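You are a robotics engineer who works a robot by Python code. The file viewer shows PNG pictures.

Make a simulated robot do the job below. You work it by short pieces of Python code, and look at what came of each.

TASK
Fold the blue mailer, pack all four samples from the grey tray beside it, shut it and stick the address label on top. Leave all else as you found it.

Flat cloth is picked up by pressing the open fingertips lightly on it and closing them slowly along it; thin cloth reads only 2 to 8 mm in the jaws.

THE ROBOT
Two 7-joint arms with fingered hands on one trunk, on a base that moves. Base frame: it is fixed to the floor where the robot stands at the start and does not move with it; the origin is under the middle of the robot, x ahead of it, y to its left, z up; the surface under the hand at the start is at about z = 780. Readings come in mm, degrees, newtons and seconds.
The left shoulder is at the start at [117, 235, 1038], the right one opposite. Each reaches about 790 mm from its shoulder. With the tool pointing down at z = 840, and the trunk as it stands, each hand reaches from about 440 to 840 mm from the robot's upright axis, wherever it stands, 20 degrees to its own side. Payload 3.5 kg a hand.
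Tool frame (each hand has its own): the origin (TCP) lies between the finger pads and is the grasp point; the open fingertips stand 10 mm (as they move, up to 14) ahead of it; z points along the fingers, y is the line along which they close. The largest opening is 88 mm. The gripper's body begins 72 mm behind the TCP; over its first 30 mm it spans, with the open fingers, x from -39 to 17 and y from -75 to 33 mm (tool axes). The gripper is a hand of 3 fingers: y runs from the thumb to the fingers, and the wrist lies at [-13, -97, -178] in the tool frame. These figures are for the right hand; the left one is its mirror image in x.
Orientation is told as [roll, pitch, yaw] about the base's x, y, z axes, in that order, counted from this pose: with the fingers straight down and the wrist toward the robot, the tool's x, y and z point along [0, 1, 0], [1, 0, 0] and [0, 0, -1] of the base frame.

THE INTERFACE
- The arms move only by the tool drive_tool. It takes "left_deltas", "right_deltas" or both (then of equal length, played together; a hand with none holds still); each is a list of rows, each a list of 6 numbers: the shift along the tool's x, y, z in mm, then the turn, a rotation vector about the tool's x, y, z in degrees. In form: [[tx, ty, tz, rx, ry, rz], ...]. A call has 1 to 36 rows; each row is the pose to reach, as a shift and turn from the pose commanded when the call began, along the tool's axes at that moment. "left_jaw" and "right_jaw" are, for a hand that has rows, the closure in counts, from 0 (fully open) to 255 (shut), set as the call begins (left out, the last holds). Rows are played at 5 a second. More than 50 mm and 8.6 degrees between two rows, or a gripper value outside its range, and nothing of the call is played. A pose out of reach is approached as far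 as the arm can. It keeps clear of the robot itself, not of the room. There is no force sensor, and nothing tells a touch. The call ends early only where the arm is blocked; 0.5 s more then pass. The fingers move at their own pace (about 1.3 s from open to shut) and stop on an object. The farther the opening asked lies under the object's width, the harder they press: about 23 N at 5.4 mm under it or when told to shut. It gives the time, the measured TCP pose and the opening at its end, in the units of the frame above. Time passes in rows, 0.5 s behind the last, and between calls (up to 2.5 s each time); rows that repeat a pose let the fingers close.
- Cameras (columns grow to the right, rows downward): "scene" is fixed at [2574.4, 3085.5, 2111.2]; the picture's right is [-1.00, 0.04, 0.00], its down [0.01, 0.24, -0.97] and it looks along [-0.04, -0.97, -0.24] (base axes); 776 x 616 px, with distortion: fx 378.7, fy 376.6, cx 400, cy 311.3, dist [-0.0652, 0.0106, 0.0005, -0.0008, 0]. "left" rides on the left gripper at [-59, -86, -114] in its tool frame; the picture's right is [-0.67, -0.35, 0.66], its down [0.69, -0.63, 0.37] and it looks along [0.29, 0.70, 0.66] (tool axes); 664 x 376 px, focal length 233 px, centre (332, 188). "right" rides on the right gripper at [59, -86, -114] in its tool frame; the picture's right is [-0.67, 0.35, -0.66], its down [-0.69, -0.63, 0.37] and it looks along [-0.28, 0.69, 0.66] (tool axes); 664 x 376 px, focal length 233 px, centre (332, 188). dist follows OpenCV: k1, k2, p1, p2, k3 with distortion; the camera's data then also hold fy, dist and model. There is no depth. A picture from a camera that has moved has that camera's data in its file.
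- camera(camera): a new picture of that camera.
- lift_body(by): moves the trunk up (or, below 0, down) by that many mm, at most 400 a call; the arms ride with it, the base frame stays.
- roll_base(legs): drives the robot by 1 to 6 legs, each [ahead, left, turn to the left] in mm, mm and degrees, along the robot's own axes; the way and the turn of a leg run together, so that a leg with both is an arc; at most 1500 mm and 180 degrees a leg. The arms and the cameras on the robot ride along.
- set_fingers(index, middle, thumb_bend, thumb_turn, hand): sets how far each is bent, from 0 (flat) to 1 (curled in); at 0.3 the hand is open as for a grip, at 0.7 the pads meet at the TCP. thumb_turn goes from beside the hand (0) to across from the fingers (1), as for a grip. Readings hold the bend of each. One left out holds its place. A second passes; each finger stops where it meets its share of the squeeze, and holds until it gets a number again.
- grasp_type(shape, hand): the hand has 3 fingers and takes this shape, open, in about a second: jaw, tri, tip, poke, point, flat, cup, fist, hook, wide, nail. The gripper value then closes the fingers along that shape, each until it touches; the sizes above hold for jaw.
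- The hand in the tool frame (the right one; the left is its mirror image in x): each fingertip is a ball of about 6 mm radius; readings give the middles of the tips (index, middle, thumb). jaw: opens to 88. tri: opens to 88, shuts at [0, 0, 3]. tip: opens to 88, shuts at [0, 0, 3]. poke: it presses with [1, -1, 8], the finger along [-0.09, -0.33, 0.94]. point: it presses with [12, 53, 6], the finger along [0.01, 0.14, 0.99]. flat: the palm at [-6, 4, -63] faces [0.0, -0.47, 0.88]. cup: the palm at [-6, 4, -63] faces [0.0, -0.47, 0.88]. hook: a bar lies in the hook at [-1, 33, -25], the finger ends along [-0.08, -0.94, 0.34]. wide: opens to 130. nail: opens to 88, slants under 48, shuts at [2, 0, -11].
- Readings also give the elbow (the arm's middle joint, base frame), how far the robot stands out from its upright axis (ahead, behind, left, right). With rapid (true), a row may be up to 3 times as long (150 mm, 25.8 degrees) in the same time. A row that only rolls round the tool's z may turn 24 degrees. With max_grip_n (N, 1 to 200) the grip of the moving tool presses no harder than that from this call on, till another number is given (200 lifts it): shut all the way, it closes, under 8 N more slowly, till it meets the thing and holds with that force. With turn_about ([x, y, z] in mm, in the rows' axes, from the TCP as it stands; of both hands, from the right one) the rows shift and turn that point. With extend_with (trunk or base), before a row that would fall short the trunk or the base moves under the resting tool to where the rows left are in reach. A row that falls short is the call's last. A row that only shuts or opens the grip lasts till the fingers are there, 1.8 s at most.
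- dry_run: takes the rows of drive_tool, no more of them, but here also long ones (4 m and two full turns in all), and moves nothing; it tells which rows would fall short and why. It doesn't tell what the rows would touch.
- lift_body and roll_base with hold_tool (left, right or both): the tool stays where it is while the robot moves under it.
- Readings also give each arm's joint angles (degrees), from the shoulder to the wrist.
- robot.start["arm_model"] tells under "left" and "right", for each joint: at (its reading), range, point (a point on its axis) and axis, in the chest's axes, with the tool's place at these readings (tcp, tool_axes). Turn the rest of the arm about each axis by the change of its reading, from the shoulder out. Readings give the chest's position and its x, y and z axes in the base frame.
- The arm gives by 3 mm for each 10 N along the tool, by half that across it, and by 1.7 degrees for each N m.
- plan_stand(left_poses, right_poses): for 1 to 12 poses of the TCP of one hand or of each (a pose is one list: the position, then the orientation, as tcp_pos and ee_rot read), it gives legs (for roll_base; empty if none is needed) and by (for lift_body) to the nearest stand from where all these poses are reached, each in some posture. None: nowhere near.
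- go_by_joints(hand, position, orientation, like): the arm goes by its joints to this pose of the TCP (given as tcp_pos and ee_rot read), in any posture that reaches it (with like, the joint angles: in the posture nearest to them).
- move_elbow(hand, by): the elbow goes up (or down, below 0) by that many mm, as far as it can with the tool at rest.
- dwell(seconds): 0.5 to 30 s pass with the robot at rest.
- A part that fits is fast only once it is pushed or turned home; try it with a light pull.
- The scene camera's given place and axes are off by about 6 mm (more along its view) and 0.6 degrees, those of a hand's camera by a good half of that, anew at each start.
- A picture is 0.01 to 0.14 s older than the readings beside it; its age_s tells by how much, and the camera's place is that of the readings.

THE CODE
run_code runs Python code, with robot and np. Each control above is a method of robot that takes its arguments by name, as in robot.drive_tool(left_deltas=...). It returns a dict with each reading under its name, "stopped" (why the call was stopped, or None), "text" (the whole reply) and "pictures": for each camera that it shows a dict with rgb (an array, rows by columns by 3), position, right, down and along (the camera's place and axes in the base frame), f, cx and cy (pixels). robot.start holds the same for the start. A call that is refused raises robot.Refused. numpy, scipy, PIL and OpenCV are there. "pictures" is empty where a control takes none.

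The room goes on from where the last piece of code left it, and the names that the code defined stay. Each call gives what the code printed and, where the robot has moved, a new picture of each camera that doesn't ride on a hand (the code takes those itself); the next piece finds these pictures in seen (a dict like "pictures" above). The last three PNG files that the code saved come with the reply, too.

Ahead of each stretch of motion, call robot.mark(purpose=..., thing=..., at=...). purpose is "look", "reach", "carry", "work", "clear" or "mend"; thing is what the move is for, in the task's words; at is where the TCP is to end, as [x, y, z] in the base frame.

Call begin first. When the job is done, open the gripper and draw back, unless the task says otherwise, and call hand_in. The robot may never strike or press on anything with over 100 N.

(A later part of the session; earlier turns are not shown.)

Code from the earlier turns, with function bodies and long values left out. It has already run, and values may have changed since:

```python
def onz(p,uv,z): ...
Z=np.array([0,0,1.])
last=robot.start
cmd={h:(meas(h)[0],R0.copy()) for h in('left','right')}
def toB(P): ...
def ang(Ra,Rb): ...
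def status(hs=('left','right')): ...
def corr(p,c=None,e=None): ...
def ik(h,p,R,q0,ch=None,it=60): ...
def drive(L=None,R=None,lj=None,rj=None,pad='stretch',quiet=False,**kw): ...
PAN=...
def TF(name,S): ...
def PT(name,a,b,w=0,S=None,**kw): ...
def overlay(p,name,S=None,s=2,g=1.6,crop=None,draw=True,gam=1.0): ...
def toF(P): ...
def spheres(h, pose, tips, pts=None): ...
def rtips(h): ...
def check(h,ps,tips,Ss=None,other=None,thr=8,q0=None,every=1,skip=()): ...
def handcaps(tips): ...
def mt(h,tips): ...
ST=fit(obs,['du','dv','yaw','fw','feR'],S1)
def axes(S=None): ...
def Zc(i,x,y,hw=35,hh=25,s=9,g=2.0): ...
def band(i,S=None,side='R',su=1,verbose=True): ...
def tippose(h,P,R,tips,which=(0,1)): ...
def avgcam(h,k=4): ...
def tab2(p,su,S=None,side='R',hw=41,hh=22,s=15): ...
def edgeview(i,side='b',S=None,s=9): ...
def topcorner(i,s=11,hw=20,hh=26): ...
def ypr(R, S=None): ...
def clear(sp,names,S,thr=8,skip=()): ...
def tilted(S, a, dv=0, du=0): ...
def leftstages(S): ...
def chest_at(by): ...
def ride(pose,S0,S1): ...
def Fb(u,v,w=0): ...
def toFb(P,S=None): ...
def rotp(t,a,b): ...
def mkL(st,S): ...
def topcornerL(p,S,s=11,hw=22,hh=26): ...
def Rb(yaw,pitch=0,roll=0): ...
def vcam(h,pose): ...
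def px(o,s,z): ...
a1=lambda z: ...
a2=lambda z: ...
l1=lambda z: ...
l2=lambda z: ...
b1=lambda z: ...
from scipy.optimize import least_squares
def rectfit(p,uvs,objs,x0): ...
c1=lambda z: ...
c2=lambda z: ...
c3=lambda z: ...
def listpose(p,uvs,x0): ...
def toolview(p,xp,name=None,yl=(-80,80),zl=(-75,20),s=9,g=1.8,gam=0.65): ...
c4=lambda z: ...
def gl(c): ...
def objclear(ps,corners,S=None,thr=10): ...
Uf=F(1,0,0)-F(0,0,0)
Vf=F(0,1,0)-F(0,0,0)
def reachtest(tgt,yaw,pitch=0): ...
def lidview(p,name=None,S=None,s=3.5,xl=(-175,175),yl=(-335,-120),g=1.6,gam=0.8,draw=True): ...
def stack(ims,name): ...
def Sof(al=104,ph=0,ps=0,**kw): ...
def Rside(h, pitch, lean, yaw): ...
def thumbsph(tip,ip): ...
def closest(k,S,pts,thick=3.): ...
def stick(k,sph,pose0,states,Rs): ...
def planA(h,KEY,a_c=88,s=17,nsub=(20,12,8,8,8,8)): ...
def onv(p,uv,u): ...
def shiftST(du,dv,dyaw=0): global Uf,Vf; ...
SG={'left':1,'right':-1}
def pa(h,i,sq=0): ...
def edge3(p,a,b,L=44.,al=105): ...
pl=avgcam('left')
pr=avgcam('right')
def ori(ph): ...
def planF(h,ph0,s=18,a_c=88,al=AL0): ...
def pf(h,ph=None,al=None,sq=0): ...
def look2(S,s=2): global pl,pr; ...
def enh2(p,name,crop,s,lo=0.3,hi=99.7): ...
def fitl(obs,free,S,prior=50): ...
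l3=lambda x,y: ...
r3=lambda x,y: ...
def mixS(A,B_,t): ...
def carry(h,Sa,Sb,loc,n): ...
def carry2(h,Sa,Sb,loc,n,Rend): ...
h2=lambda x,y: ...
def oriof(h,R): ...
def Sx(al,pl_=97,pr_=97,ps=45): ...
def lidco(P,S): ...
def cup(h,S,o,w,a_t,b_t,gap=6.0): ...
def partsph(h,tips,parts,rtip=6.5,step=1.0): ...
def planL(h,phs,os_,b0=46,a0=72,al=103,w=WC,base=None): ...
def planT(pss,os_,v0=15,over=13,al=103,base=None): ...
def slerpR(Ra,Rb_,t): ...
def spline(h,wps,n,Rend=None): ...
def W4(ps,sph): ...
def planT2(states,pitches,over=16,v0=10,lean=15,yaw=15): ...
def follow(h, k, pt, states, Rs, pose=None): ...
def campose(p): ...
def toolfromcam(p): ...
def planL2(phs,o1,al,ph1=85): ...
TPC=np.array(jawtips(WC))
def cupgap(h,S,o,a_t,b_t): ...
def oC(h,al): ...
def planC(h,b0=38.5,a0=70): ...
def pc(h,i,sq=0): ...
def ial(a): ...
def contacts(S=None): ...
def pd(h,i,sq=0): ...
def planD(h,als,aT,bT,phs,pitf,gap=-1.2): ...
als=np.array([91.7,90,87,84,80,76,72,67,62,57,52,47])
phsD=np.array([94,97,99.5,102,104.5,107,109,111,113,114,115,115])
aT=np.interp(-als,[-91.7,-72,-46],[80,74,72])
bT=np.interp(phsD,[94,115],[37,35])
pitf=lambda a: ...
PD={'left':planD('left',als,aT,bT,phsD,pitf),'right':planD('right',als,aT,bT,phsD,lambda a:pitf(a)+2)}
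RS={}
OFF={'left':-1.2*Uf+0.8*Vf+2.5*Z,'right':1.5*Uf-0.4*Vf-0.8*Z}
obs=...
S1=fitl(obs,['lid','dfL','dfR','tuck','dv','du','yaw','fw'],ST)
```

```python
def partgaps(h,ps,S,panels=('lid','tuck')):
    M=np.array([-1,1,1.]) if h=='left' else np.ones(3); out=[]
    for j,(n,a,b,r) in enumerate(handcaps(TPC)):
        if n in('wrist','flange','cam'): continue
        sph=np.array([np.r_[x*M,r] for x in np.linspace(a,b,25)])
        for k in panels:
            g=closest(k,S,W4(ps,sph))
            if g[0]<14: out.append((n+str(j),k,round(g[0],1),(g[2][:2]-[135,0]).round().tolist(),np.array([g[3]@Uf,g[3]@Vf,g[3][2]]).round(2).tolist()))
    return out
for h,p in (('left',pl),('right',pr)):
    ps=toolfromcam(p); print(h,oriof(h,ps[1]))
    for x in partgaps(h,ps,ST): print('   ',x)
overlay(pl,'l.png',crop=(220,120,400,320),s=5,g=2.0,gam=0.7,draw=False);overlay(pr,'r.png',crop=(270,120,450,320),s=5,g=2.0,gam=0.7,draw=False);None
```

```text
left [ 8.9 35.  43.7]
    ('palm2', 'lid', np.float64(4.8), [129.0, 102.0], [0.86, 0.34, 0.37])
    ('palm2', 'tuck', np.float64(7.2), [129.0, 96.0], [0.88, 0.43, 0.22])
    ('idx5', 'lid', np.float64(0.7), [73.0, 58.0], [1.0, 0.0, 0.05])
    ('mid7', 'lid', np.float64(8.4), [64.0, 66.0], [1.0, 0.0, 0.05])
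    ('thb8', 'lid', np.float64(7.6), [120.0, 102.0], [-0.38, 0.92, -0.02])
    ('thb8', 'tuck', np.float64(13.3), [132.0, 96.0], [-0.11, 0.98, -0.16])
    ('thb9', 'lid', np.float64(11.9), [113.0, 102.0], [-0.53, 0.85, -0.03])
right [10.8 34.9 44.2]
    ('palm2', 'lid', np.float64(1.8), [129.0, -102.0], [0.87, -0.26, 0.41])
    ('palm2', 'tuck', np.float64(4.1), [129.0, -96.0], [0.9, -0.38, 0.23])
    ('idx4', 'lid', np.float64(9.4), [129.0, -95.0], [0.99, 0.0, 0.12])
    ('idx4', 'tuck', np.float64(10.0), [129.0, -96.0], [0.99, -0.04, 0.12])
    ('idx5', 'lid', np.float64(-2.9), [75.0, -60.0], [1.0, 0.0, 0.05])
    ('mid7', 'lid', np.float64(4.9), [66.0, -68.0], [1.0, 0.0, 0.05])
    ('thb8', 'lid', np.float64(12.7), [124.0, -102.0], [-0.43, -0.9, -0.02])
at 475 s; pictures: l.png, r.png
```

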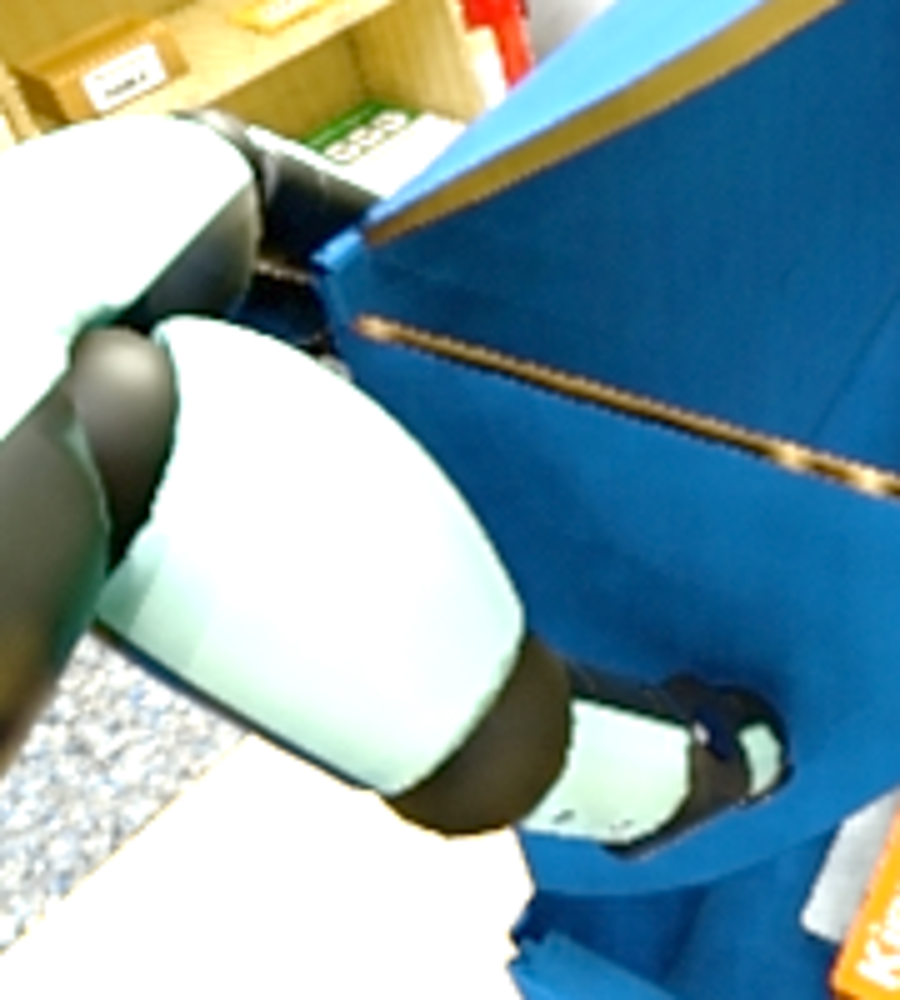

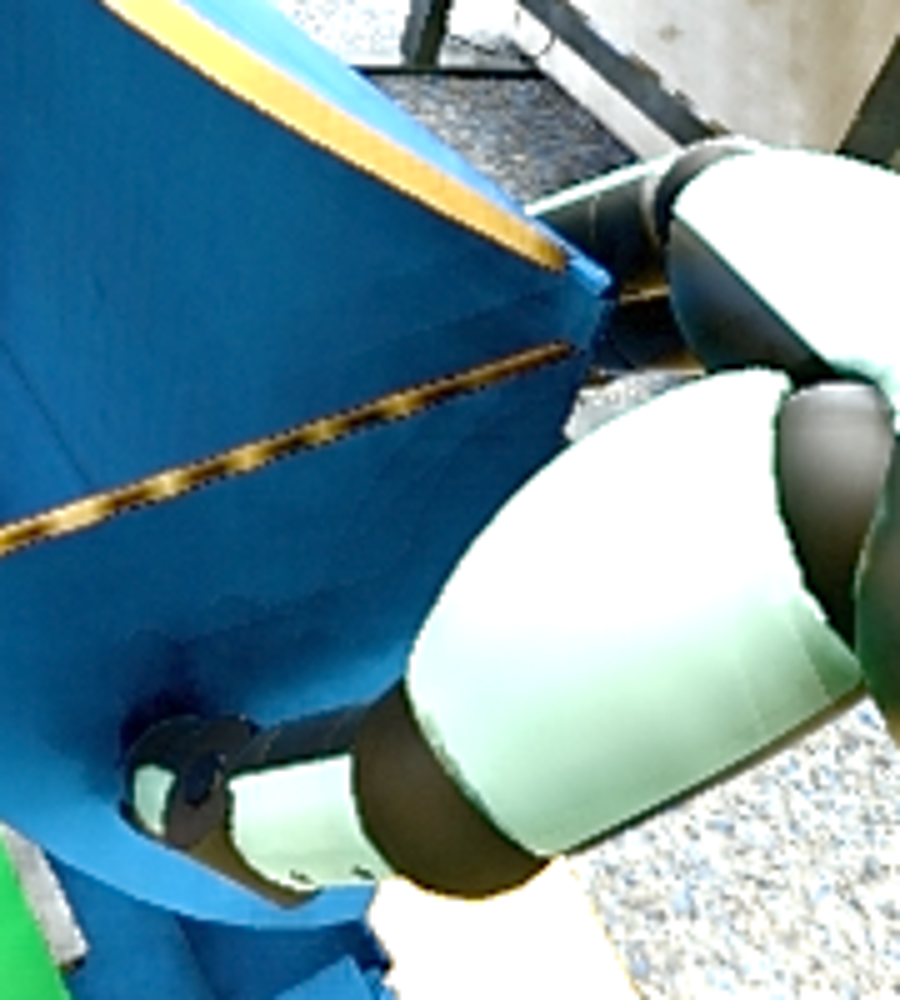

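```python
def toolco(h,ps,P): return (ps[1].T@(P-ps[0]))*np.array([-SG[h],1,1])
for h,p in (('left',pl),('right',pr)): print(h,'corner in tool',toolco(h,toolfromcam(p),PT('lid',264,SG[h]*102.5,-3)).round(1))
def palmpose(h,al,ph,b_t,yaw,ct=(7,8,-61.)):
    S=dict(ST,lid=90-al,dfL=ph,dfR=ph); k='dfL' if h=='left' else 'dfR'; C=PT('lid',264,SG[h]*102.5,-3,S=S); c=np.array(ct)*[-SG[h],1,1]; Rk,tk=TF(k,S)
    def mk(x): R_=Rside(h,x[0],x[1],yaw); return (C-R_@c,R_)
    def f(x):
        ps=mk(x); q=Rk.T@(ps[0]+ps[1]@TPC[2]-tk); return [abs(q[1])-101.5-b_t,q[2]+3+5.6]
    x=least_squares(f,[10,25]).x; return mk(x),S,x
for yaw in (25,35,45):
    for al,ph,b_ in ((87,105,27),(87,105,35),(70,105,36),(55,105,44)):
        ps,S,x=palmpose('left',al,ph,b_,yaw); q,e,pts=ik('left',*ps,last['left_joint angles'])
        ps2,_,_=palmpose('right',al,ph,b_,yaw); q2,e2,_=ik('right',*ps2,last['right_joint angles'])
        print(yaw,al,b_,x.round(),toF(ps[0]),[lidco(ps[0]+ps[1]@t,S).round().tolist() for t in mt('left',TPC)],q.round().astype(int).tolist(),q2.round().astype(int).tolist(),round(e+e2))
        print('      ',[(a,b,float(c),e_) for a,b,c,d,e_ in partgaps('left',ps,S,('lid','tuck','dfL')) if c<3])
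```

```text
left corner in tool [ 15.9   0.5 -63. ]
right corner in tool [ 14.4   6.6 -61.9]
25 87 27 [12. 15.] [ 61.5  91.8 135.9] [[72.0, 76.0, 21.0], [67.0, 88.0, 27.0], [62.0, 102.0, -30.0]] [92, 48, -50, 96, 80, -75, 74] [92, 70, -57, 92, 106, -56, 37] 0
       [('palm2', 'lid', 0.2, [0.43, -0.0, 0.9]), ('palm2', 'tuck', 0.6, [0.48, 0.4, 0.78]), ('thb11', 'dfL', -0.4, [-0.26, 0.97, -0.01])]
25 87 35 [ 7. 21.] [ 54.   89.2 136.9] [[71.0, 73.0, 14.0], [65.0, 85.0, 19.0], [66.0, 100.0, -38.0]] [92, 48, -49, 93, 89, -75, 72] [93, 68, -57, 88, 116, -62, 35] 0
       [('palm2', 'lid', 0.3, [0.53, 0.02, 0.85]), ('palm2', 'tuck', 1.0, [0.73, 0.27, 0.63]), ('thb11', 'dfL', -0.4, [-0.26, 0.97, -0.01])]
25 70 36 [21. 13.] [ 34.2  90.7 130. ] [[69.0, 76.0, 14.0], [64.0, 88.0, 19.0], [66.0, 100.0, -39.0]] [86, 50, -48, 110, 64, -77, 86] [85, 77, -56, 107, 85, -44, 49] 0
       [('palm2', 'lid', 0.3, [0.28, 0.03, 0.96]), ('palm2', 'tuck', 1.1, [0.34, 0.42, 0.84]), ('thb11', 'dfL', -0.4, [-0.24, 0.97, -0.09])]
25 55 44 [29. 11.] [ 12.1  89.6 117.1] [[68.0, 76.0, 7.0], [62.0, 88.0, 11.0], [72.0, 97.0, -46.0]] [78, 48, -46, 119, 50, -81, 92] [74, 79, -49, 117, 63, -39, 63] 0
       [('palm2', 'lid', 0.4, [0.15, 0.05, 0.99]), ('palm2', 'tuck', 1.5, [0.23, 0.43, 0.87]), ('idx5', 'lid', 1.5, [0.82, 0.0, 0.57]), ('thb11', 'dfL', -0.4, [-0.21, 0.97, -0.15])]
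35 87 27 [14. 19.] [ 59.5  88.1 136.7] [[74.0, 69.0, 16.0], [68.0, 80.0, 24.0], [62.0, 102.0, -30.0]] [88, 47, -44, 93, 86, -69, 58] [87, 67, -50, 86, 119, -59, 20] 0
       [('palm2', 'lid', 0.2, [0.42, 0.0, 0.91]), ('palm2', 'tuck', 0.4, [0.64, 0.22, 0.74]), ('thb11', 'dfL', -0.4, [-0.26, 0.97, -0.01])]
35 87 35 [ 9. 24.] [ 52.   85.6 138.1] [[74.0, 66.0, 9.0], [67.0, 76.0, 16.0], [66.0, 100.0, -38.0]] [88, 47, -43, 90, 95, -71, 56] [88, 65, -50, 82, 128, -66, 20] 0
       [('palm2', 'lid', 0.3, [0.52, 0.01, 0.86]), ('palm2', 'tuck', 0.7, [0.71, 0.23, 0.66]), ('thb11', 'dfL', -0.4, [-0.26, 0.97, -0.01])]
35 70 36 [22. 14.] [ 32.3  87.  130.6] [[72.0, 69.0, 10.0], [66.0, 80.0, 17.0], [66.0, 100.0, -39.0]] [82, 50, -44, 107, 69, -67, 69] [80, 74, -49, 102, 104, -43, 25] 0
       [('palm2', 'lid', 0.3, [0.26, 0.02, 0.96]), ('palm2', 'tuck', 0.8, [0.51, 0.25, 0.82]), ('thb11', 'dfL', -0.4, [-0.24, 0.97, -0.09])]
35 55 44 [30. 11.] [ 10.3  85.9 117.5] [[72.0, 69.0, 4.0], [64.0, 80.0, 9.0], [72.0, 97.0, -46.0]] [75, 49, -42, 117, 53, -68, 76] [72, 79, -47, 112, 84, -30, 34] 0
       [('palm2', 'lid', 0.4, [0.13, 0.05, 0.99]), ('palm2', 'tuck', 1.3, [0.4, 0.27, 0.88]), ('idx5', 'lid', -1.9, [0.82, 0.0, 0.57]), ('thb11', 'dfL', -0.4, [-0.21, 0.97, -0.15])]
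45 87 27 [16. 21.] [ 57.   84.9 137.7] [[76.0, 63.0, 11.0], [70.0, 72.0, 20.0], [62.0, 102.0, -30.0]] [84, 45, -38, 89, 95, -67, 41] [85, 63, -45, 79, 131, -67, 7] 0
       [('palm2', 'lid', 0.2, [0.4, 0.0, 0.92]), ('palm2', 'tuck', 0.1, [0.61, 0.19, 0.77]), ('thb11', 'dfL', -0.4, [-0.26, 0.97, -0.01])]
45 87 35 [13. 28.] [ 49.7  82.6 139.4] [[77.0, 61.0, 4.0], [70.0, 69.0, 12.0], [66.0, 100.0, -38.0]] [85, 44, -37, 86, 103, -70, 41] [86, 61, -45, 75, 138, -73, 10] 0
       [('palm2', 'lid', 0.3, [0.5, 0.01, 0.87]), ('palm2', 'tuck', 0.4, [0.68, 0.21, 0.7]), ('idx5', 'lid', -2.2, [1.0, 0.0, 0.05]), ('thb11', 'dfL', -0.4, [-0.26, 0.97, -0.01])]
45 70 36 [24. 15.] [ 29.8  83.7 131.2] [[76.0, 63.0, 5.0], [68.0, 72.0, 13.0], [66.0, 100.0, -39.0]] [79, 49, -39, 104, 78, -61, 50] [75, 70, -41, 95, 120, -50, 6] 0
       [('palm2', 'lid', 0.3, [0.25, 0.02, 0.97]), ('palm2', 'tuck', 0.6, [0.48, 0.22, 0.85]), ('idx5', 'lid', -0.5, [0.94, 0.0, 0.34]), ('thb11', 'dfL', -0.4, [-0.24, 0.97, -0.09])]
45 55 44 [31. 11.] [  7.8  82.5 117.9] [[76.0, 62.0, -0.0], [67.0, 72.0, 6.0], [72.0, 97.0, -46.0]] [72, 49, -38, 113, 62, -58, 57] [67, 74, -38, 106, 110, -36, 4] 0
       [('palm2', 'lid', 0.4, [0.12, 0.04, 0.99]), ('palm2', 'tuck', 1.0, [0.36, 0.25, 0.9]), ('idx5', 'lid', -6.2, [0.82, 0.0, 0.57]), ('mid7', 'lid', 0.5, [0.82, 0.0, 0.57]), ('thb11', 'dfL', -0.4, [-0.21, 0.97, -0.15])]
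at 475 s; pictures: none, as the robot has not moved
```

```python
CT=(8.5,8,-65.)
sched=[(87,31),(84,31.5),(80,32.5),(76,34),(72,35.5),(68,37),(64,38.5),(60,40),(56,42),(52,44)]
def pp(h,al,b_,press=2.5,ph=104):
    ps,S,x=palmpose(h,al,ph,b_,np.interp(al,[52,87],[31,37]),CT); return (ps[0]+OFF[h]-press*Z,ps[1]),S
OFF={'left':-1.0*Uf+1.3*Vf+2.8*Z,'right':2.8*Uf+0.0*Vf-0.4*Z}
rowsP={}
for h in SG:
    p1=pp(h,87,31,press=-1)[0]; c0=cmd[h]
    rowsP[h]=[((c0[0]+p1[0])/2+2.5*Z,slerpR(c0[1],p1[1],0.5)),p1,pp(h,86.5,31)[0]]+[pp(h,a_,b_)[0] for a_,b_ in sched[1:5]]
    print(h,toF(c0[0]),[toF(x[0]) for x in rowsP[h]],ang(c0[1],p1[1]))
    Ss=[dict(ST),dict(ST),dict(ST)]+[pp(h,a_,b_)[1] for a_,b_ in sched[1:5]]
    check(h,[(p_-OFF[h],R_) for p_,R_ in rowsP[h]],TPC,Ss=Ss,thr=3)
robot.mark(purpose='work',thing='lid of the blue mailer',at=[float(x) for x in pp('right',52,44)[0][0]])
drive(L=rowsP['left'],R=rowsP['right'])
print(rtips('left').round(1),rtips('right').round(1))
look2(Ss[-1])
```

```text
left [ 51.9  82.  140.1] [array([ 53.2,  84.9, 141. ]), array([ 54.5,  87.8, 136.9]), array([ 54. ,  87.9, 133.3]), array([ 51. ,  88.2, 132.7]), array([ 46. ,  88.5, 131.5]), array([ 40.6,  88.7, 129.8]), array([ 35.3,  88.9, 127.8])] 15.735458738172884
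0 [86, 45, -39, 85, 102, -71, 46]  ez 950 {'palm-lid': 2.8, 'thb-dfL': 0.6} 
1 [87, 46, -42, 90, 93, -70, 53]  ez 956 {'palm-lid': -2.7, 'palm-tuck': -1.5, 'thb-dfL': 2.0} 
2 [87, 46, -42, 91, 91, -70, 54]  ez 954 {'palm-lid': -6.1, 'palm-tuck': -4.4, 'thb-dfL': 2.2, 'palm-dfL': 1.5} 
3 [86, 47, -43, 94, 87, -69, 56]  ez 952 {'palm-lid': -4.9, 'palm-tuck': -3.0, 'thb-dfL': 0.2, 'palm-dfL': 2.1} 
4 [85, 48, -43, 98, 82, -68, 60]  ez 948 {'palm-lid': -5.0, 'palm-tuck': -3.0, 'thb-dfL': 0.2, 'palm-dfL': 2.0} 
5 [83, 49, -43, 102, 76, -68, 64]  ez 944 {'palm-lid': -5.1, 'palm-tuck': -3.0, 'thb-dfL': 0.2, 'palm-dfL': 1.9} 
6 [82, 49, -43, 105, 71, -68, 68]  ez 939 {'palm-lid': -5.1, 'palm-tuck': -3.0, 'thb-dfL': 0.3, 'palm-dfL': 1.9} 
right [ 52.9 -81.8 137.7] [array([ 55.6, -84.2, 138.2]), array([ 58.3, -86.5, 133.7]), array([ 57.8, -86.6, 130.1]), array([ 54.8, -86.9, 129.5]), array([ 49.8, -87.2, 128.3]), array([ 44.4, -87.4, 126.6]), array([ 39.1, -87.6, 124.6])] 15.30882254390219
0 [87, 62, -47, 76, 135, -71, 14]  ez 988 {'idx-lid': 2.5, 'palm-lid': 1.6, 'thb-dfR': 0.1} 
1 [87, 65, -49, 82, 125, -65, 17]  ez 995 {'palm-lid': -2.7, 'palm-tuck': -1.5, 'thb-dfR': 0.9} 
2 [87, 65, -49, 83, 124, -64, 17]  ez 993 {'palm-lid': -6.1, 'palm-tuck': -4.4, 'thb-dfR': 1.1, 'palm-dfR': 1.5} 
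3 [85, 67, -49, 86, 121, -60, 18]  ez 993 {'palm-lid': -4.9, 'palm-tuck': -3.0, 'thb-dfR': 0.2, 'palm-dfR': 2.1} 
4 [84, 69, -49, 91, 116, -55, 20]  ez 992 {'palm-lid': -5.0, 'palm-tuck': -3.0, 'thb-dfR': 0.2, 'palm-dfR': 2.0} 
5 [82, 71, -49, 96, 110, -50, 22]  ez 992 {'palm-lid': -5.1, 'palm-tuck': -3.0, 'thb-dfR': 0.2, 'palm-dfR': 1.9} 
6 [80, 73, -49, 100, 105, -46, 25]  ez 992 {'palm-lid': -5.1, 'palm-tuck': -3.0, 'thb-dfR': 0.3, 'palm-dfR': 1.9} 
{"left joints allow a turn about the tool's z of": [150.0, -80.0], "right joints allow a turn about the tool's z of": [140.0, -90.0]}
t 476.5
left B [-45.8 -55.9 125.4] err(B) [ 1.2 -0.5 -2.4] aerr [0.5 0.2 0.1] w 45.4 tips [[-20.8, -67.9, 133.1], [-16.3, -56.6, 130.3], [-71.6, -48.2, 113.9]] q [82.0, 49.0, -43.0, 106.0, 71.0, -70.0, 68.0] elb [392.0, 372.0, 943.0]
right B [  -9.1 -229.2  125.8] err(B) [-2.5 -1.9  1.2] aerr [ 0.  -0.1  0.2] w 46.1 tips [[8.5, -205.7, 133.7], [17.8, -214.9, 129.8], [-28.5, -246.1, 112.4]] q [80.0, 73.0, -49.0, 100.0, 105.0, -46.0, 24.0] elb [329.0, -467.0, 996.0]
[[  3.5  28.4   2.8]
 [ -9.   28.4   2.6]
 [ -0.3 -29.3   1.9]] [[  5.2  29.7   3.9]
 [ -8.4  29.2   4.3]
 [ -0.9 -28.8   3.7]]
[ -0.3 -29.3   1.9] [ -0.9 -28.8   3.7]
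[12.7, 101.1, 113.9] [13.7, -101.5, 112.4]
at 476 s; pictures: scene, l.png, r.png
```

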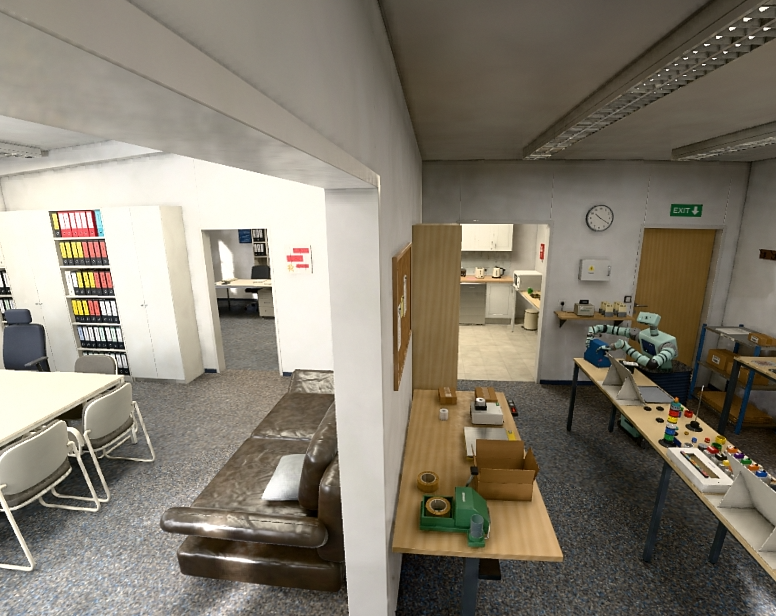

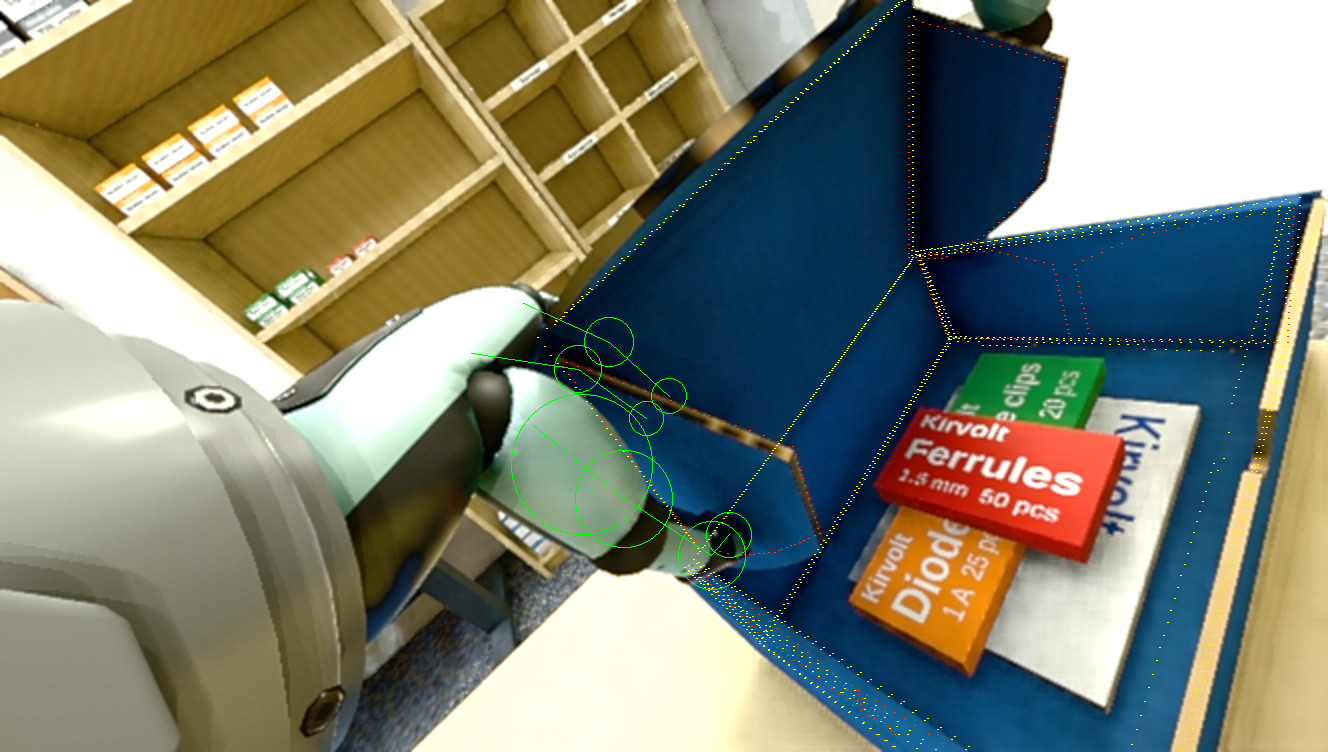

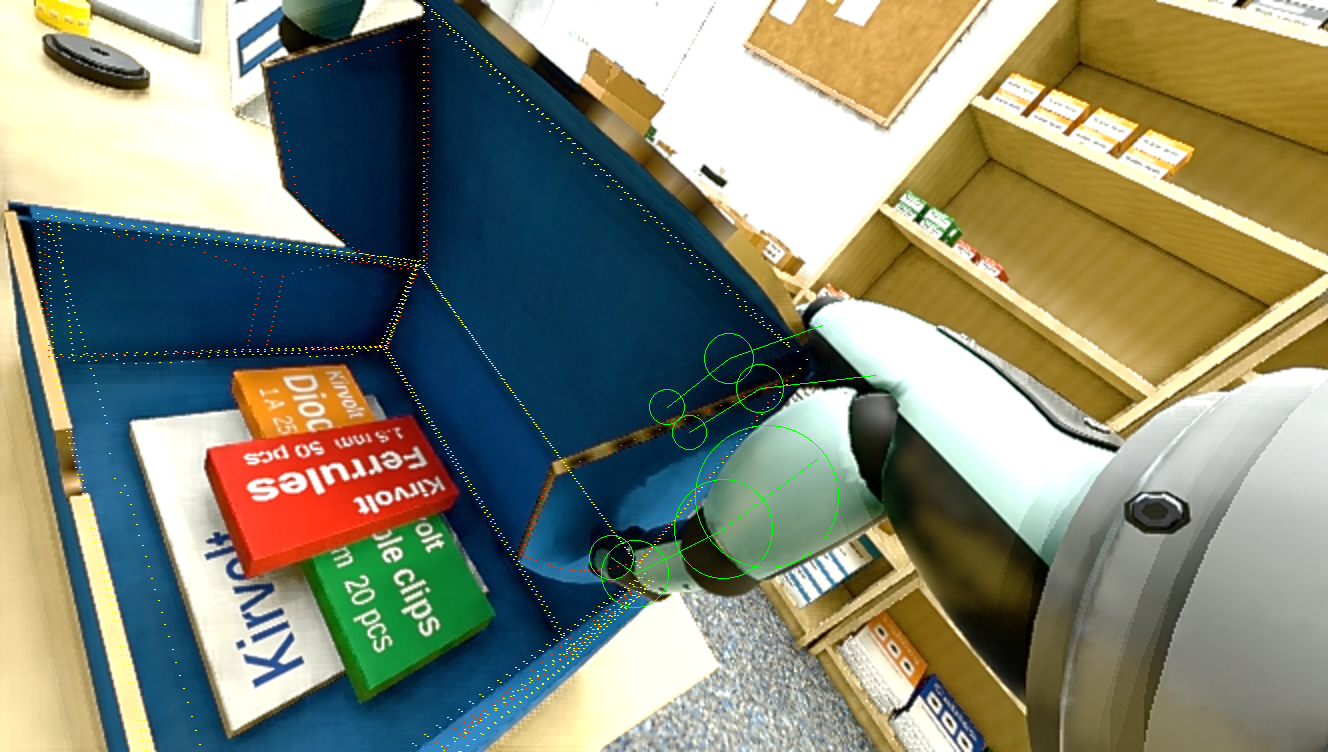

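```python
seq=[(68,37),(64,38.5),(59,40.5),(54,43)]
Ls=[pp('left',a_,b_,ph=102)[0] for a_,b_ in seq]; Rs_=[pp('right',a_,b_,ph=102)[0] for a_,b_ in seq]
Ss=[pp('left',a_,b_,ph=102)[1] for a_,b_ in seq]
check('left',Ls,TPC,Ss=Ss,thr=2,every=3);check('right',Rs_,TPC,Ss=Ss,thr=2,every=3)
drive(L=Ls,R=Rs_)
print(rtips('left').round(1),rtips('right').round(1))
look2(Ss[-1])
```

```text
0 [81, 49, -43, 108, 66, -70, 70]  ez 935 {'palm-lid': -2.9, 'palm-tuck': -1.2, 'thb-dfL': 1.5} 
3 [75, 48, -43, 117, 49, -73, 79]  ez 906 {'idx-lid': -0.3, 'palm-lid': -2.6, 'palm-tuck': -0.7, 'thb-dfL': 1.5} 
0 [79, 74, -50, 102, 98, -42, 27]  ez 994 {'palm-lid': -4.4, 'palm-tuck': -1.8, 'thb-dfR': -0.2, 'palm-dfR': 1.9} 
3 [71, 77, -47, 113, 70, -33, 45]  ez 982 {'idx-lid': 0.9, 'palm-lid': -4.9, 'palm-tuck': -2.1, 'thb-dfR': -0.0, 'palm-dfR': 1.1} 
{"left joints allow a turn about the tool's z of": [40.0, -70.0], "right joints allow a turn about the tool's z of": [90.0, 0.0]}
t 477.8
left B [-69.2 -59.7 109.7] err(B) [ 0.3 -1.2 -3.3] aerr [ 0.3 -0.   0.2] w 45.5 tips [[-45.2, -70.0, 121.8], [-41.2, -58.3, 120.3], [-93.9, -54.7, 92.5]] q [75.0, 48.0, -44.0, 118.0, 49.0, -74.0, 81.0] elb [380.0, 381.0, 912.0]
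right B [ -30.6 -232.4  110.2] err(B) [-2.1  1.1  0.4] aerr [ 0.2 -0.1  0.3] w 45.0 tips [[-13.0, -210.8, 122.4], [-3.9, -220.6, 119.9], [-49.2, -247.3, 93.3]] q [71.0, 79.0, -47.0, 114.0, 70.0, -32.0, 46.0] elb [293.0, -491.0, 988.0]
[[  3.5  28.4   2.8]
 [ -9.   28.4   2.6]
 [  1.  -30.4   2.7]] [[  5.2  29.7   3.9]
 [ -8.4  29.2   4.3]
 [ -0.3 -29.1   2.7]]
[  1.  -30.4   2.7] [ -0.3 -29.1   2.7]
[-10.4, 99.4, 92.5] [-6.8, -98.4, 93.3]
at 478 s; pictures: scene, l.png, r.png
```

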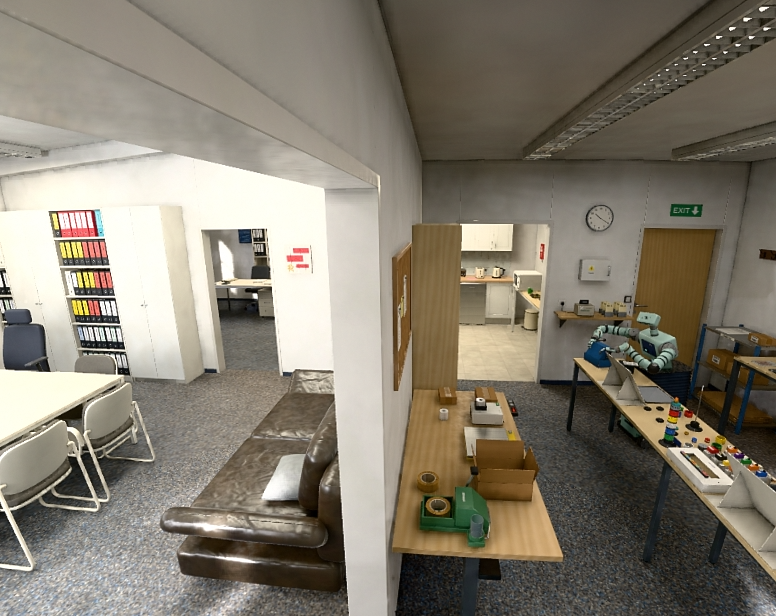

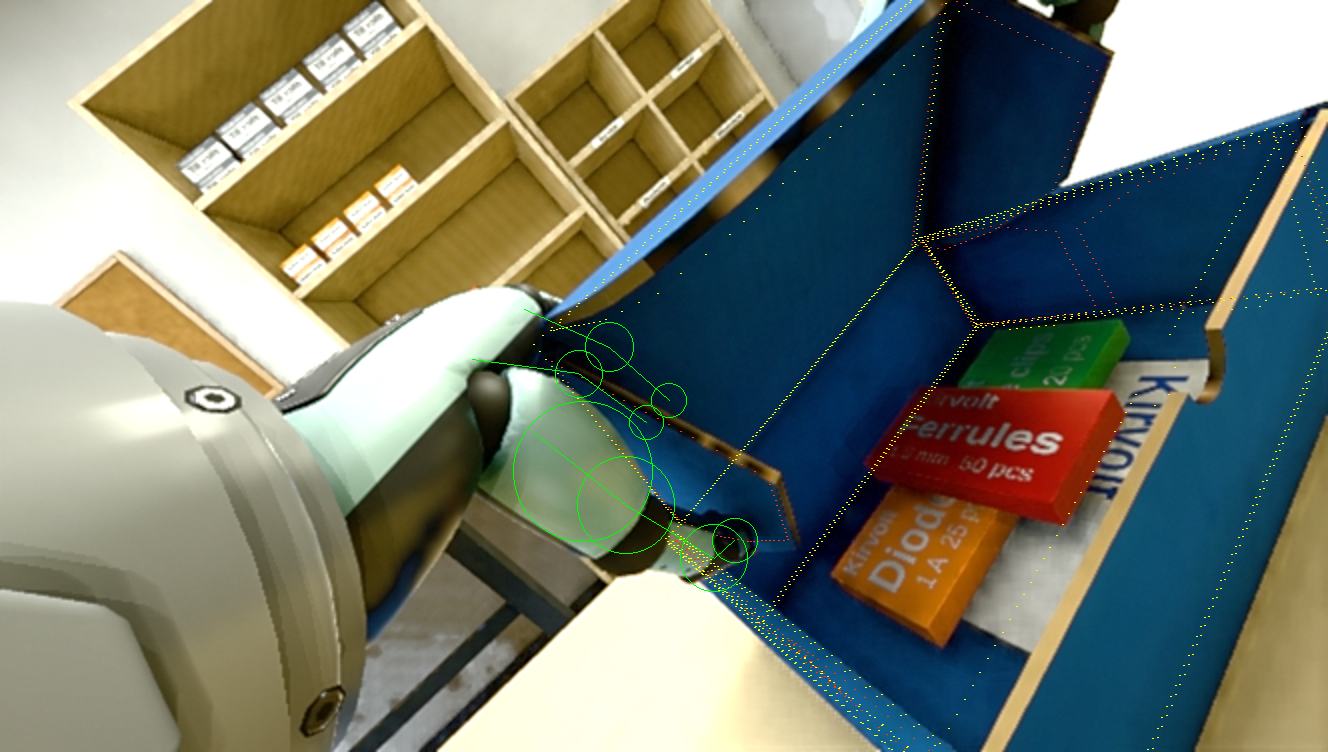

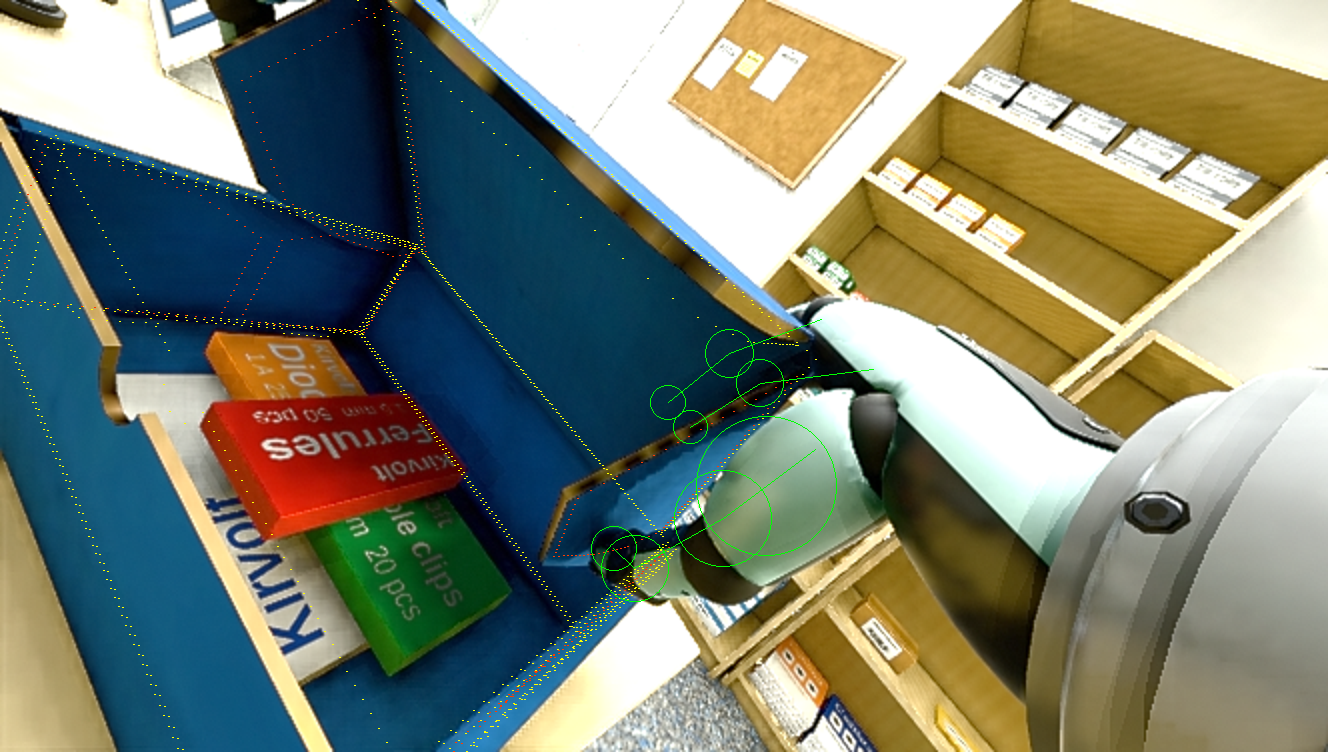

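```python
import inspect
ST.update(lid=36,dfL=102,dfR=102,tuck=59); shiftST(0,0)
print(ST)
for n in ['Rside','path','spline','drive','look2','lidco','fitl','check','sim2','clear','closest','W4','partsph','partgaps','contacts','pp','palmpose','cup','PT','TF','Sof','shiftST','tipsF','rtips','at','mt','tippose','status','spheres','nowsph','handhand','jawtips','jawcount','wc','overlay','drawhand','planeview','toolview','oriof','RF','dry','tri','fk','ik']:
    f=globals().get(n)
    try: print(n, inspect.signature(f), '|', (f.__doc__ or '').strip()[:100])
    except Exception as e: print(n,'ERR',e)
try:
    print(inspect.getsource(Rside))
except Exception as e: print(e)
look2(ST)
```

```text
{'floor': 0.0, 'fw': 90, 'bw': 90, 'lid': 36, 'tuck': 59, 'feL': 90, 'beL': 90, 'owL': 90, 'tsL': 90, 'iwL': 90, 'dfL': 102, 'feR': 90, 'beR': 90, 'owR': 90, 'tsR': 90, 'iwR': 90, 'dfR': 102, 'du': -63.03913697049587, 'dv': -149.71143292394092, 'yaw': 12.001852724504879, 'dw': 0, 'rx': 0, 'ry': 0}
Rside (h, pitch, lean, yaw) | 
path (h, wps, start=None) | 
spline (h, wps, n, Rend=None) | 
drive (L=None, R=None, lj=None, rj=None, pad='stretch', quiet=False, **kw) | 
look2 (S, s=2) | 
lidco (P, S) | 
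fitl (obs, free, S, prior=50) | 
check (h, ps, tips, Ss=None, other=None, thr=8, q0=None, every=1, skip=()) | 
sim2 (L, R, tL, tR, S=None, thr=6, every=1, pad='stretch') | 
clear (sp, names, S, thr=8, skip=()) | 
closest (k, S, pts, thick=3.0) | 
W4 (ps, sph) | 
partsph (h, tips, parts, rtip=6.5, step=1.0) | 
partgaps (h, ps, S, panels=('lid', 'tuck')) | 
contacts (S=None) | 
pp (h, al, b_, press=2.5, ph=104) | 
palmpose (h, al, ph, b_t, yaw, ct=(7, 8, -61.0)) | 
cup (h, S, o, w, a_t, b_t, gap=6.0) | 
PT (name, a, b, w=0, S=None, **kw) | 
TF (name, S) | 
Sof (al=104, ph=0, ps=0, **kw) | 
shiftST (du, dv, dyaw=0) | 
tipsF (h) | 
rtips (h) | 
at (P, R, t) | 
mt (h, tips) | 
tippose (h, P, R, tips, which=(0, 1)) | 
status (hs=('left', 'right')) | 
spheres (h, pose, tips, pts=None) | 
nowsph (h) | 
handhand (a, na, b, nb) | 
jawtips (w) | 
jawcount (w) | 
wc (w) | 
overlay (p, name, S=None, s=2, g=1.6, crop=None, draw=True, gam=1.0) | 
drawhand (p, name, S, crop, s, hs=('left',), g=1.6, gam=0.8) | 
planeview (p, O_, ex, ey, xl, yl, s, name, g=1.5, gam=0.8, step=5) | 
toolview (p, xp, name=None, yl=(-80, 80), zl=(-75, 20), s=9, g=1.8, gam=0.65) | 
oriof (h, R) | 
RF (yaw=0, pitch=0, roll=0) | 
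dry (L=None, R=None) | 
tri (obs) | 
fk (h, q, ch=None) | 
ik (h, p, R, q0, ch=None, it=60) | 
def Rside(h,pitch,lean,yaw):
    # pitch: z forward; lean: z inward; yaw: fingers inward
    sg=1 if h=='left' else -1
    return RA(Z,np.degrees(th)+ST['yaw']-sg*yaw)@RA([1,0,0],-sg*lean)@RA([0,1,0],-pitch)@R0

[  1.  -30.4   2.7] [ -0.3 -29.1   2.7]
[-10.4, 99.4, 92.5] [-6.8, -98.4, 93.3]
at 478 s; pictures: l.png, r.png
```

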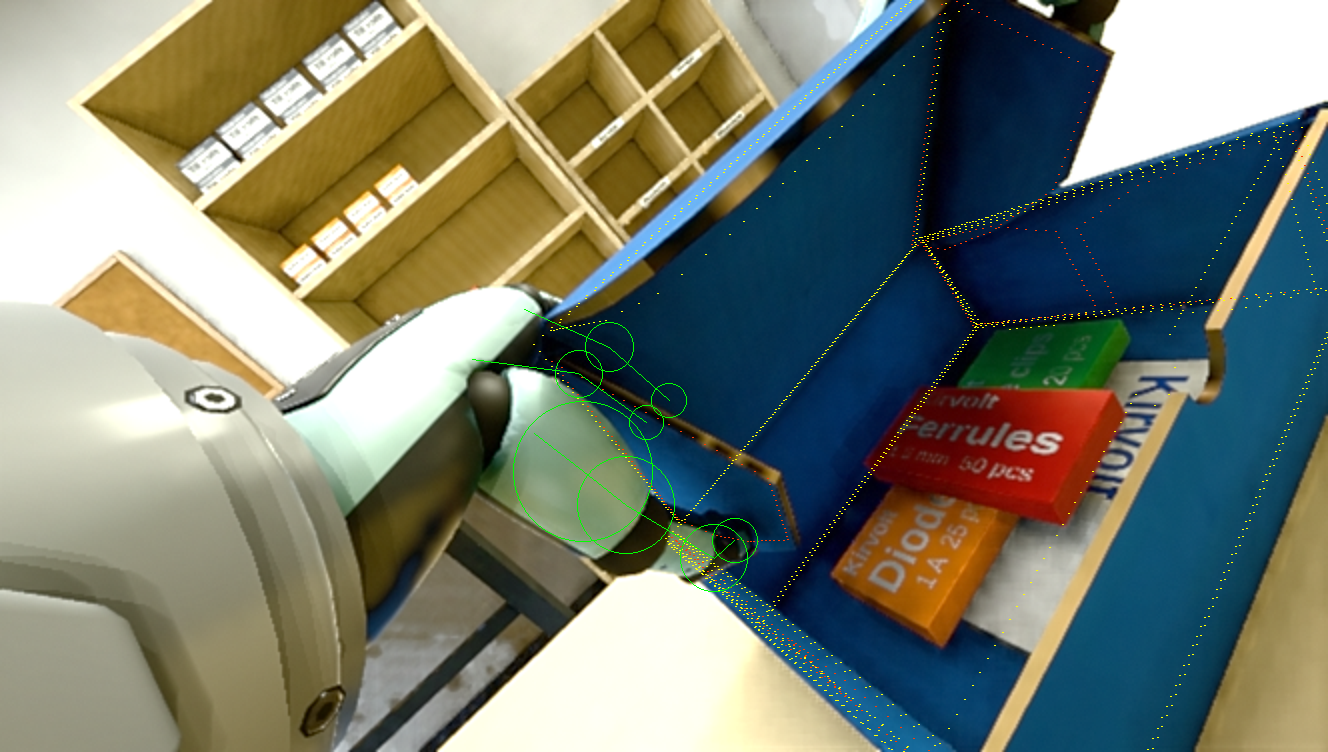

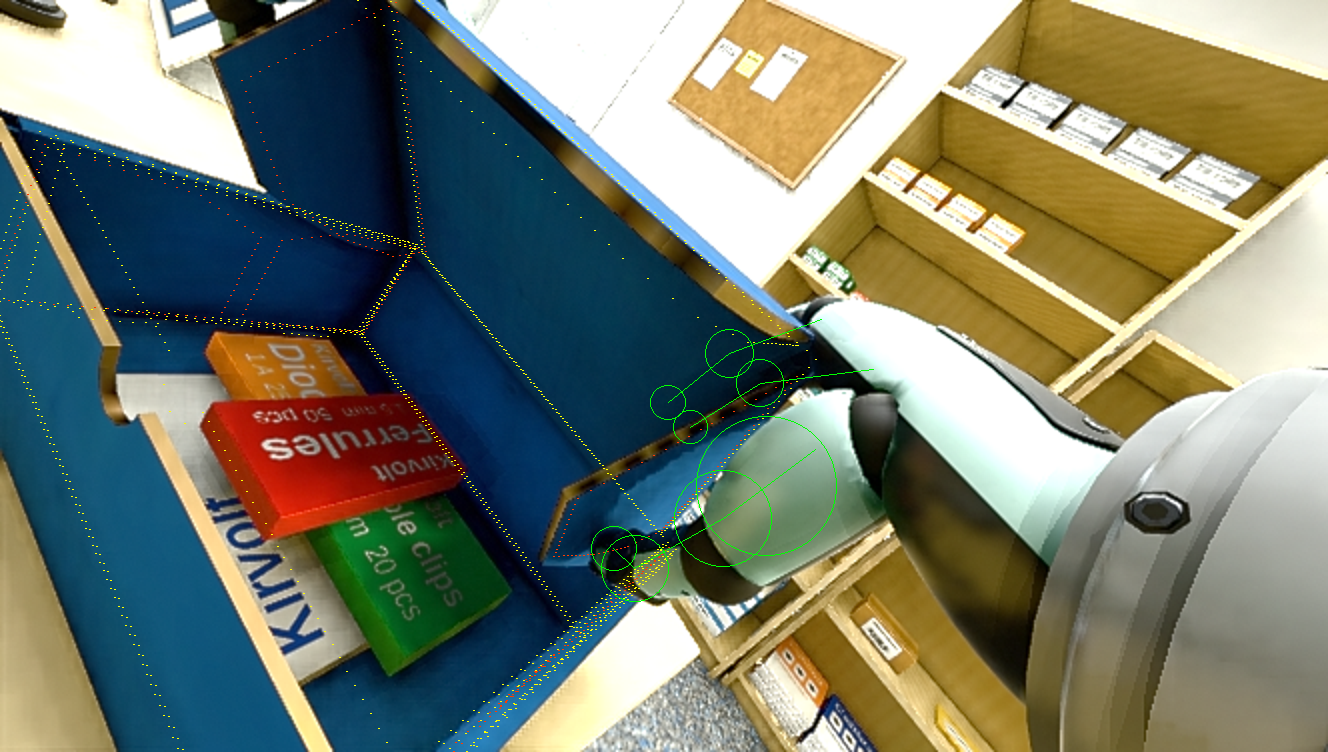

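```python
print([j['range'] for j in robot.start['arm_model']['left']['joints']] if 'joints' in robot.start['arm_model']['left'] else robot.start['arm_model']['left'].keys())
status()
print(CT,OFF,SG)
def flapdepth(al,ph=90):
    S=dict(ST,lid=90-al,dfL=ph,dfR=ph)
    return [toF(PT('dfL',a,b,-1,S=S)).tolist() for a,b in PAN['dfL'][3][1:5]]
for al in (54,50,46,42,38,34): print(al,flapdepth(al))
for h in ('left','right'):
    q=np.array(last[h+'_joint angles'],float)
    for al,b_,ph in ((54,43,102),(50,43,101),(46,42,100),(42,40,98),(38,36,96),(34,32,96)):
        ps,S,x=palmpose(h,al,ph,b_,np.interp(al,[52,87],[31,37]),CT)
        q,e,pts=ik(h,ps[0],ps[1],q); sp,n=spheres(h,ps,TPC,pts)
        print(h,al,x.round(1),'TCP',toF(ps[0]),'thumb',toF(ps[0]+ps[1]@mt(h,TPC)[2]),'fing',lidco(ps[0]+ps[1]@mt(h,TPC)[0],S).round(),q.round(),round(e,1),clear(sp,n,S,8))
```

```text
dict_keys(['at', 'range', 'point', 'axis', 'slides', 'tcp', 'tool_axes'])
left B [-69.2 -59.7 109.7] err(B) [ 0.3 -1.2 -3.3] aerr [ 0.3 -0.   0.2] w 45.5 tips [[-45.2, -70.0, 121.8], [-41.2, -58.3, 120.3], [-93.9, -54.7, 92.5]] q [75.0, 48.0, -44.0, 118.0, 49.0, -74.0, 81.0] elb [380.0, 381.0, 912.0]
right B [ -30.6 -232.4  110.2] err(B) [-2.1  1.1  0.4] aerr [ 0.2 -0.1  0.3] w 45.0 tips [[-13.0, -210.8, 122.4], [-3.9, -220.6, 119.9], [-49.2, -247.3, 93.3]] q [71.0, 79.0, -47.0, 114.0, 70.0, -32.0, 46.0] elb [293.0, -491.0, 988.0]
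(8.5, 8, -65.0) {'left': array([-1.08828714,  1.2270416 ,  2.8       ]), 'right': array([ 2.79317302,  0.19540845, -0.4       ])} {'left': 1, 'right': -1}
54 [[45.5, 101.5, 63.0], [17.6, 101.5, 67.4], [-14.8, 101.5, 79.7], [-40.7, 101.5, 115.3]]
50 [[45.9, 101.5, 61.6], [17.7, 101.5, 64.1], [-15.5, 101.5, 74.1], [-43.7, 101.5, 107.8]]
46 [[46.4, 101.5, 60.2], [18.1, 101.5, 60.7], [-15.7, 101.5, 68.4], [-46.2, 101.5, 100.0]]
42 [[47.0, 101.5, 58.9], [18.8, 101.5, 57.4], [-15.5, 101.5, 62.7], [-48.2, 101.5, 92.1]]
38 [[47.7, 101.5, 57.6], [19.6, 101.5, 54.1], [-14.9, 101.5, 57.0], [-49.6, 101.5, 84.1]]
34 [[48.5, 101.5, 56.3], [20.7, 101.5, 50.9], [-14.0, 101.5, 51.4], [-50.4, 101.5, 76.0]]
left 54 [30.  8.] TCP [ 13.6  89.2 112.7] thumb [ -8.5 100.   96.3] fing [65. 73.  6.] [ 75.  48. -44. 117.  49. -72.  80.] 0.1 {'idx-lid': 0.3, 'mid-lid': 5.3, 'palm-lid': -2.9, 'thb-tuck': 6.9, 'idx-tuck': 6.9, 'palm-tuck': -1.0, 'thb-dfL': 0.1, 'palm-dfL': 3.8}
left 50 [33.1  5.5] TCP [ 10.8  90.1 108.8] thumb [-10.3 100.8  91. ] fing [65. 74.  6.] [ 73.  48. -45. 119.  42. -73.  81.] 0.0 {'idx-lid': 0.4, 'mid-lid': 5.3, 'palm-lid': -2.9, 'thb-tuck': 6.7, 'idx-tuck': 6.9, 'palm-tuck': -1.1, 'thb-dfL': 0.1, 'palm-dfL': 3.8}
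left 46 [37.   2.4] TCP [  9.   90.9 105.2] thumb [-10.5 101.7  85.8] fing [65. 75.  7.] [ 71.  47. -45. 121.  35. -72.  81.] 0.0 {'idx-lid': 1.3, 'mid-lid': 6.4, 'palm-lid': -2.9, 'thb-tuck': 6.8, 'idx-tuck': 6.9, 'palm-tuck': -1.1, 'thb-dfL': 0.1, 'palm-dfL': 3.8}
left 42 [41.3 -1.7] TCP [  8.3  92.2 102. ] thumb [ -9.2 103.5  81. ] fing [64. 75.  8.] [ 69.  46. -47. 122.  26. -71.  80.] 0.0 {'idx-lid': 2.8, 'palm-lid': -2.9, 'thb-tuck': 7.2, 'idx-tuck': 6.8, 'palm-tuck': -1.3, 'thb-tsL': 6.1, 'thb-iwL': 6.1, 'thb-dfL': 0.1, 'palm-dfL': 3.9}
left 38 [46.9 -7. ] TCP [  9.1  93.3 100.2] thumb [ -5.5 105.3  77.4] fing [65. 76. 12.] [ 66.  46. -48. 123.  15. -67.  78.] 0.0 {'idx-lid': 6.1, 'palm-lid': -3.1, 'idx-tuck': 6.6, 'palm-tuck': -1.5, 'thb-owL': 4.2, 'thb-tsL': 2.4, 'thb-iwL': 2.4, 'thb-dfL': 0.1, 'palm-dfL': 4.1}
left 34 [ 52.9 -11.4] TCP [ 9.4 93.2 98.8] thumb [ -2.  105.7  74.5] fing [66. 75. 15.] [ 64.  46. -50. 122.   3. -62.  78.] 0.0 {'idx-lid': 6.4, 'palm-lid': -3.1, 'idx-tuck': 6.4, 'palm-tuck': -1.6, 'thb-owL': 0.1, 'thb-tsL': -0.5, 'thb-iwL': -0.5, 'thb-dfL': 0.1, 'palm-dfL': 4.3, 'fore-DISP': -1.0}
right 54 [30.  8.] TCP [ 13.6 -89.2 112.7] thumb [  -8.5 -100.    96.3] fing [ 65. -73.   6.] [ 71.  78. -47. 114.  70. -33.  46.] 0.0 {'idx-lid': 0.3, 'mid-lid': 5.3, 'palm-lid': -2.9, 'thb-tuck': 6.9, 'idx-tuck': 6.9, 'palm-tuck': -1.0, 'thb-dfR': 0.1, 'palm-dfR': 3.8}
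right 50 [33.1  5.5] TCP [ 10.8 -90.1 108.8] thumb [ -10.3 -100.8   91. ] fing [ 65. -74.   6.] [ 67.  78. -44. 116.  59. -32.  51.] 0.0 {'idx-lid': 0.4, 'mid-lid': 5.3, 'palm-lid': -2.9, 'thb-tuck': 6.7, 'idx-tuck': 6.9, 'palm-tuck': -1.1, 'thb-dfR': 0.1, 'palm-dfR': 3.8}
right 46 [37.   2.4] TCP [  9.  -90.9 105.2] thumb [ -10.5 -101.7   85.8] fing [ 65. -75.   7.] [ 61.  76. -40. 118.  49. -31.  55.] 0.0 {'idx-lid': 1.3, 'mid-lid': 6.4, 'palm-lid': -2.9, 'thb-tuck': 6.8, 'idx-tuck': 6.9, 'palm-tuck': -1.1, 'thb-dfR': 0.1, 'palm-dfR': 3.8}
right 42 [41.3 -1.7] TCP [  8.3 -92.2 102. ] thumb [  -9.2 -103.5   81. ] fing [ 64. -75.   8.] [ 55.  74. -35. 119.  38. -29.  56.] 0.0 {'idx-lid': 2.8, 'palm-lid': -2.9, 'thb-tuck': 7.2, 'idx-tuck': 6.8, 'palm-tuck': -1.3, 'thb-tsR': 6.1, 'thb-iwR': 6.1, 'thb-dfR': 0.1, 'palm-dfR': 3.9}
right 38 [46.9 -7. ] TCP [  9.1 -93.3 100.2] thumb [  -5.5 -105.3   77.4] fing [ 65. -76.  12.] [ 49.  70. -30. 120.  26. -26.  54.] 0.0 {'idx-lid': 6.1, 'palm-lid': -3.1, 'idx-tuck': 6.6, 'palm-tuck': -1.5, 'thb-owR': 4.2, 'thb-tsR': 2.4, 'thb-iwR': 2.4, 'thb-dfR': 0.1, 'palm-dfR': 4.1}
right 34 [ 52.9 -11.4] TCP [  9.4 -93.2  98.8] thumb [  -2.  -105.7   74.5] fing [ 66. -75.  15.] [ 43.  65. -26. 119.  16. -21.  51.] 0.0 {'idx-lid': 6.4, 'palm-lid': -3.1, 'idx-tuck': 6.4, 'palm-tuck': -1.6, 'thb-owR': 0.1, 'thb-tsR': -0.5, 'thb-iwR': -0.5, 'thb-dfR': 0.1, 'palm-dfR': 4.3}
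at 478 s; pictures: none, as the robot has not moved
```

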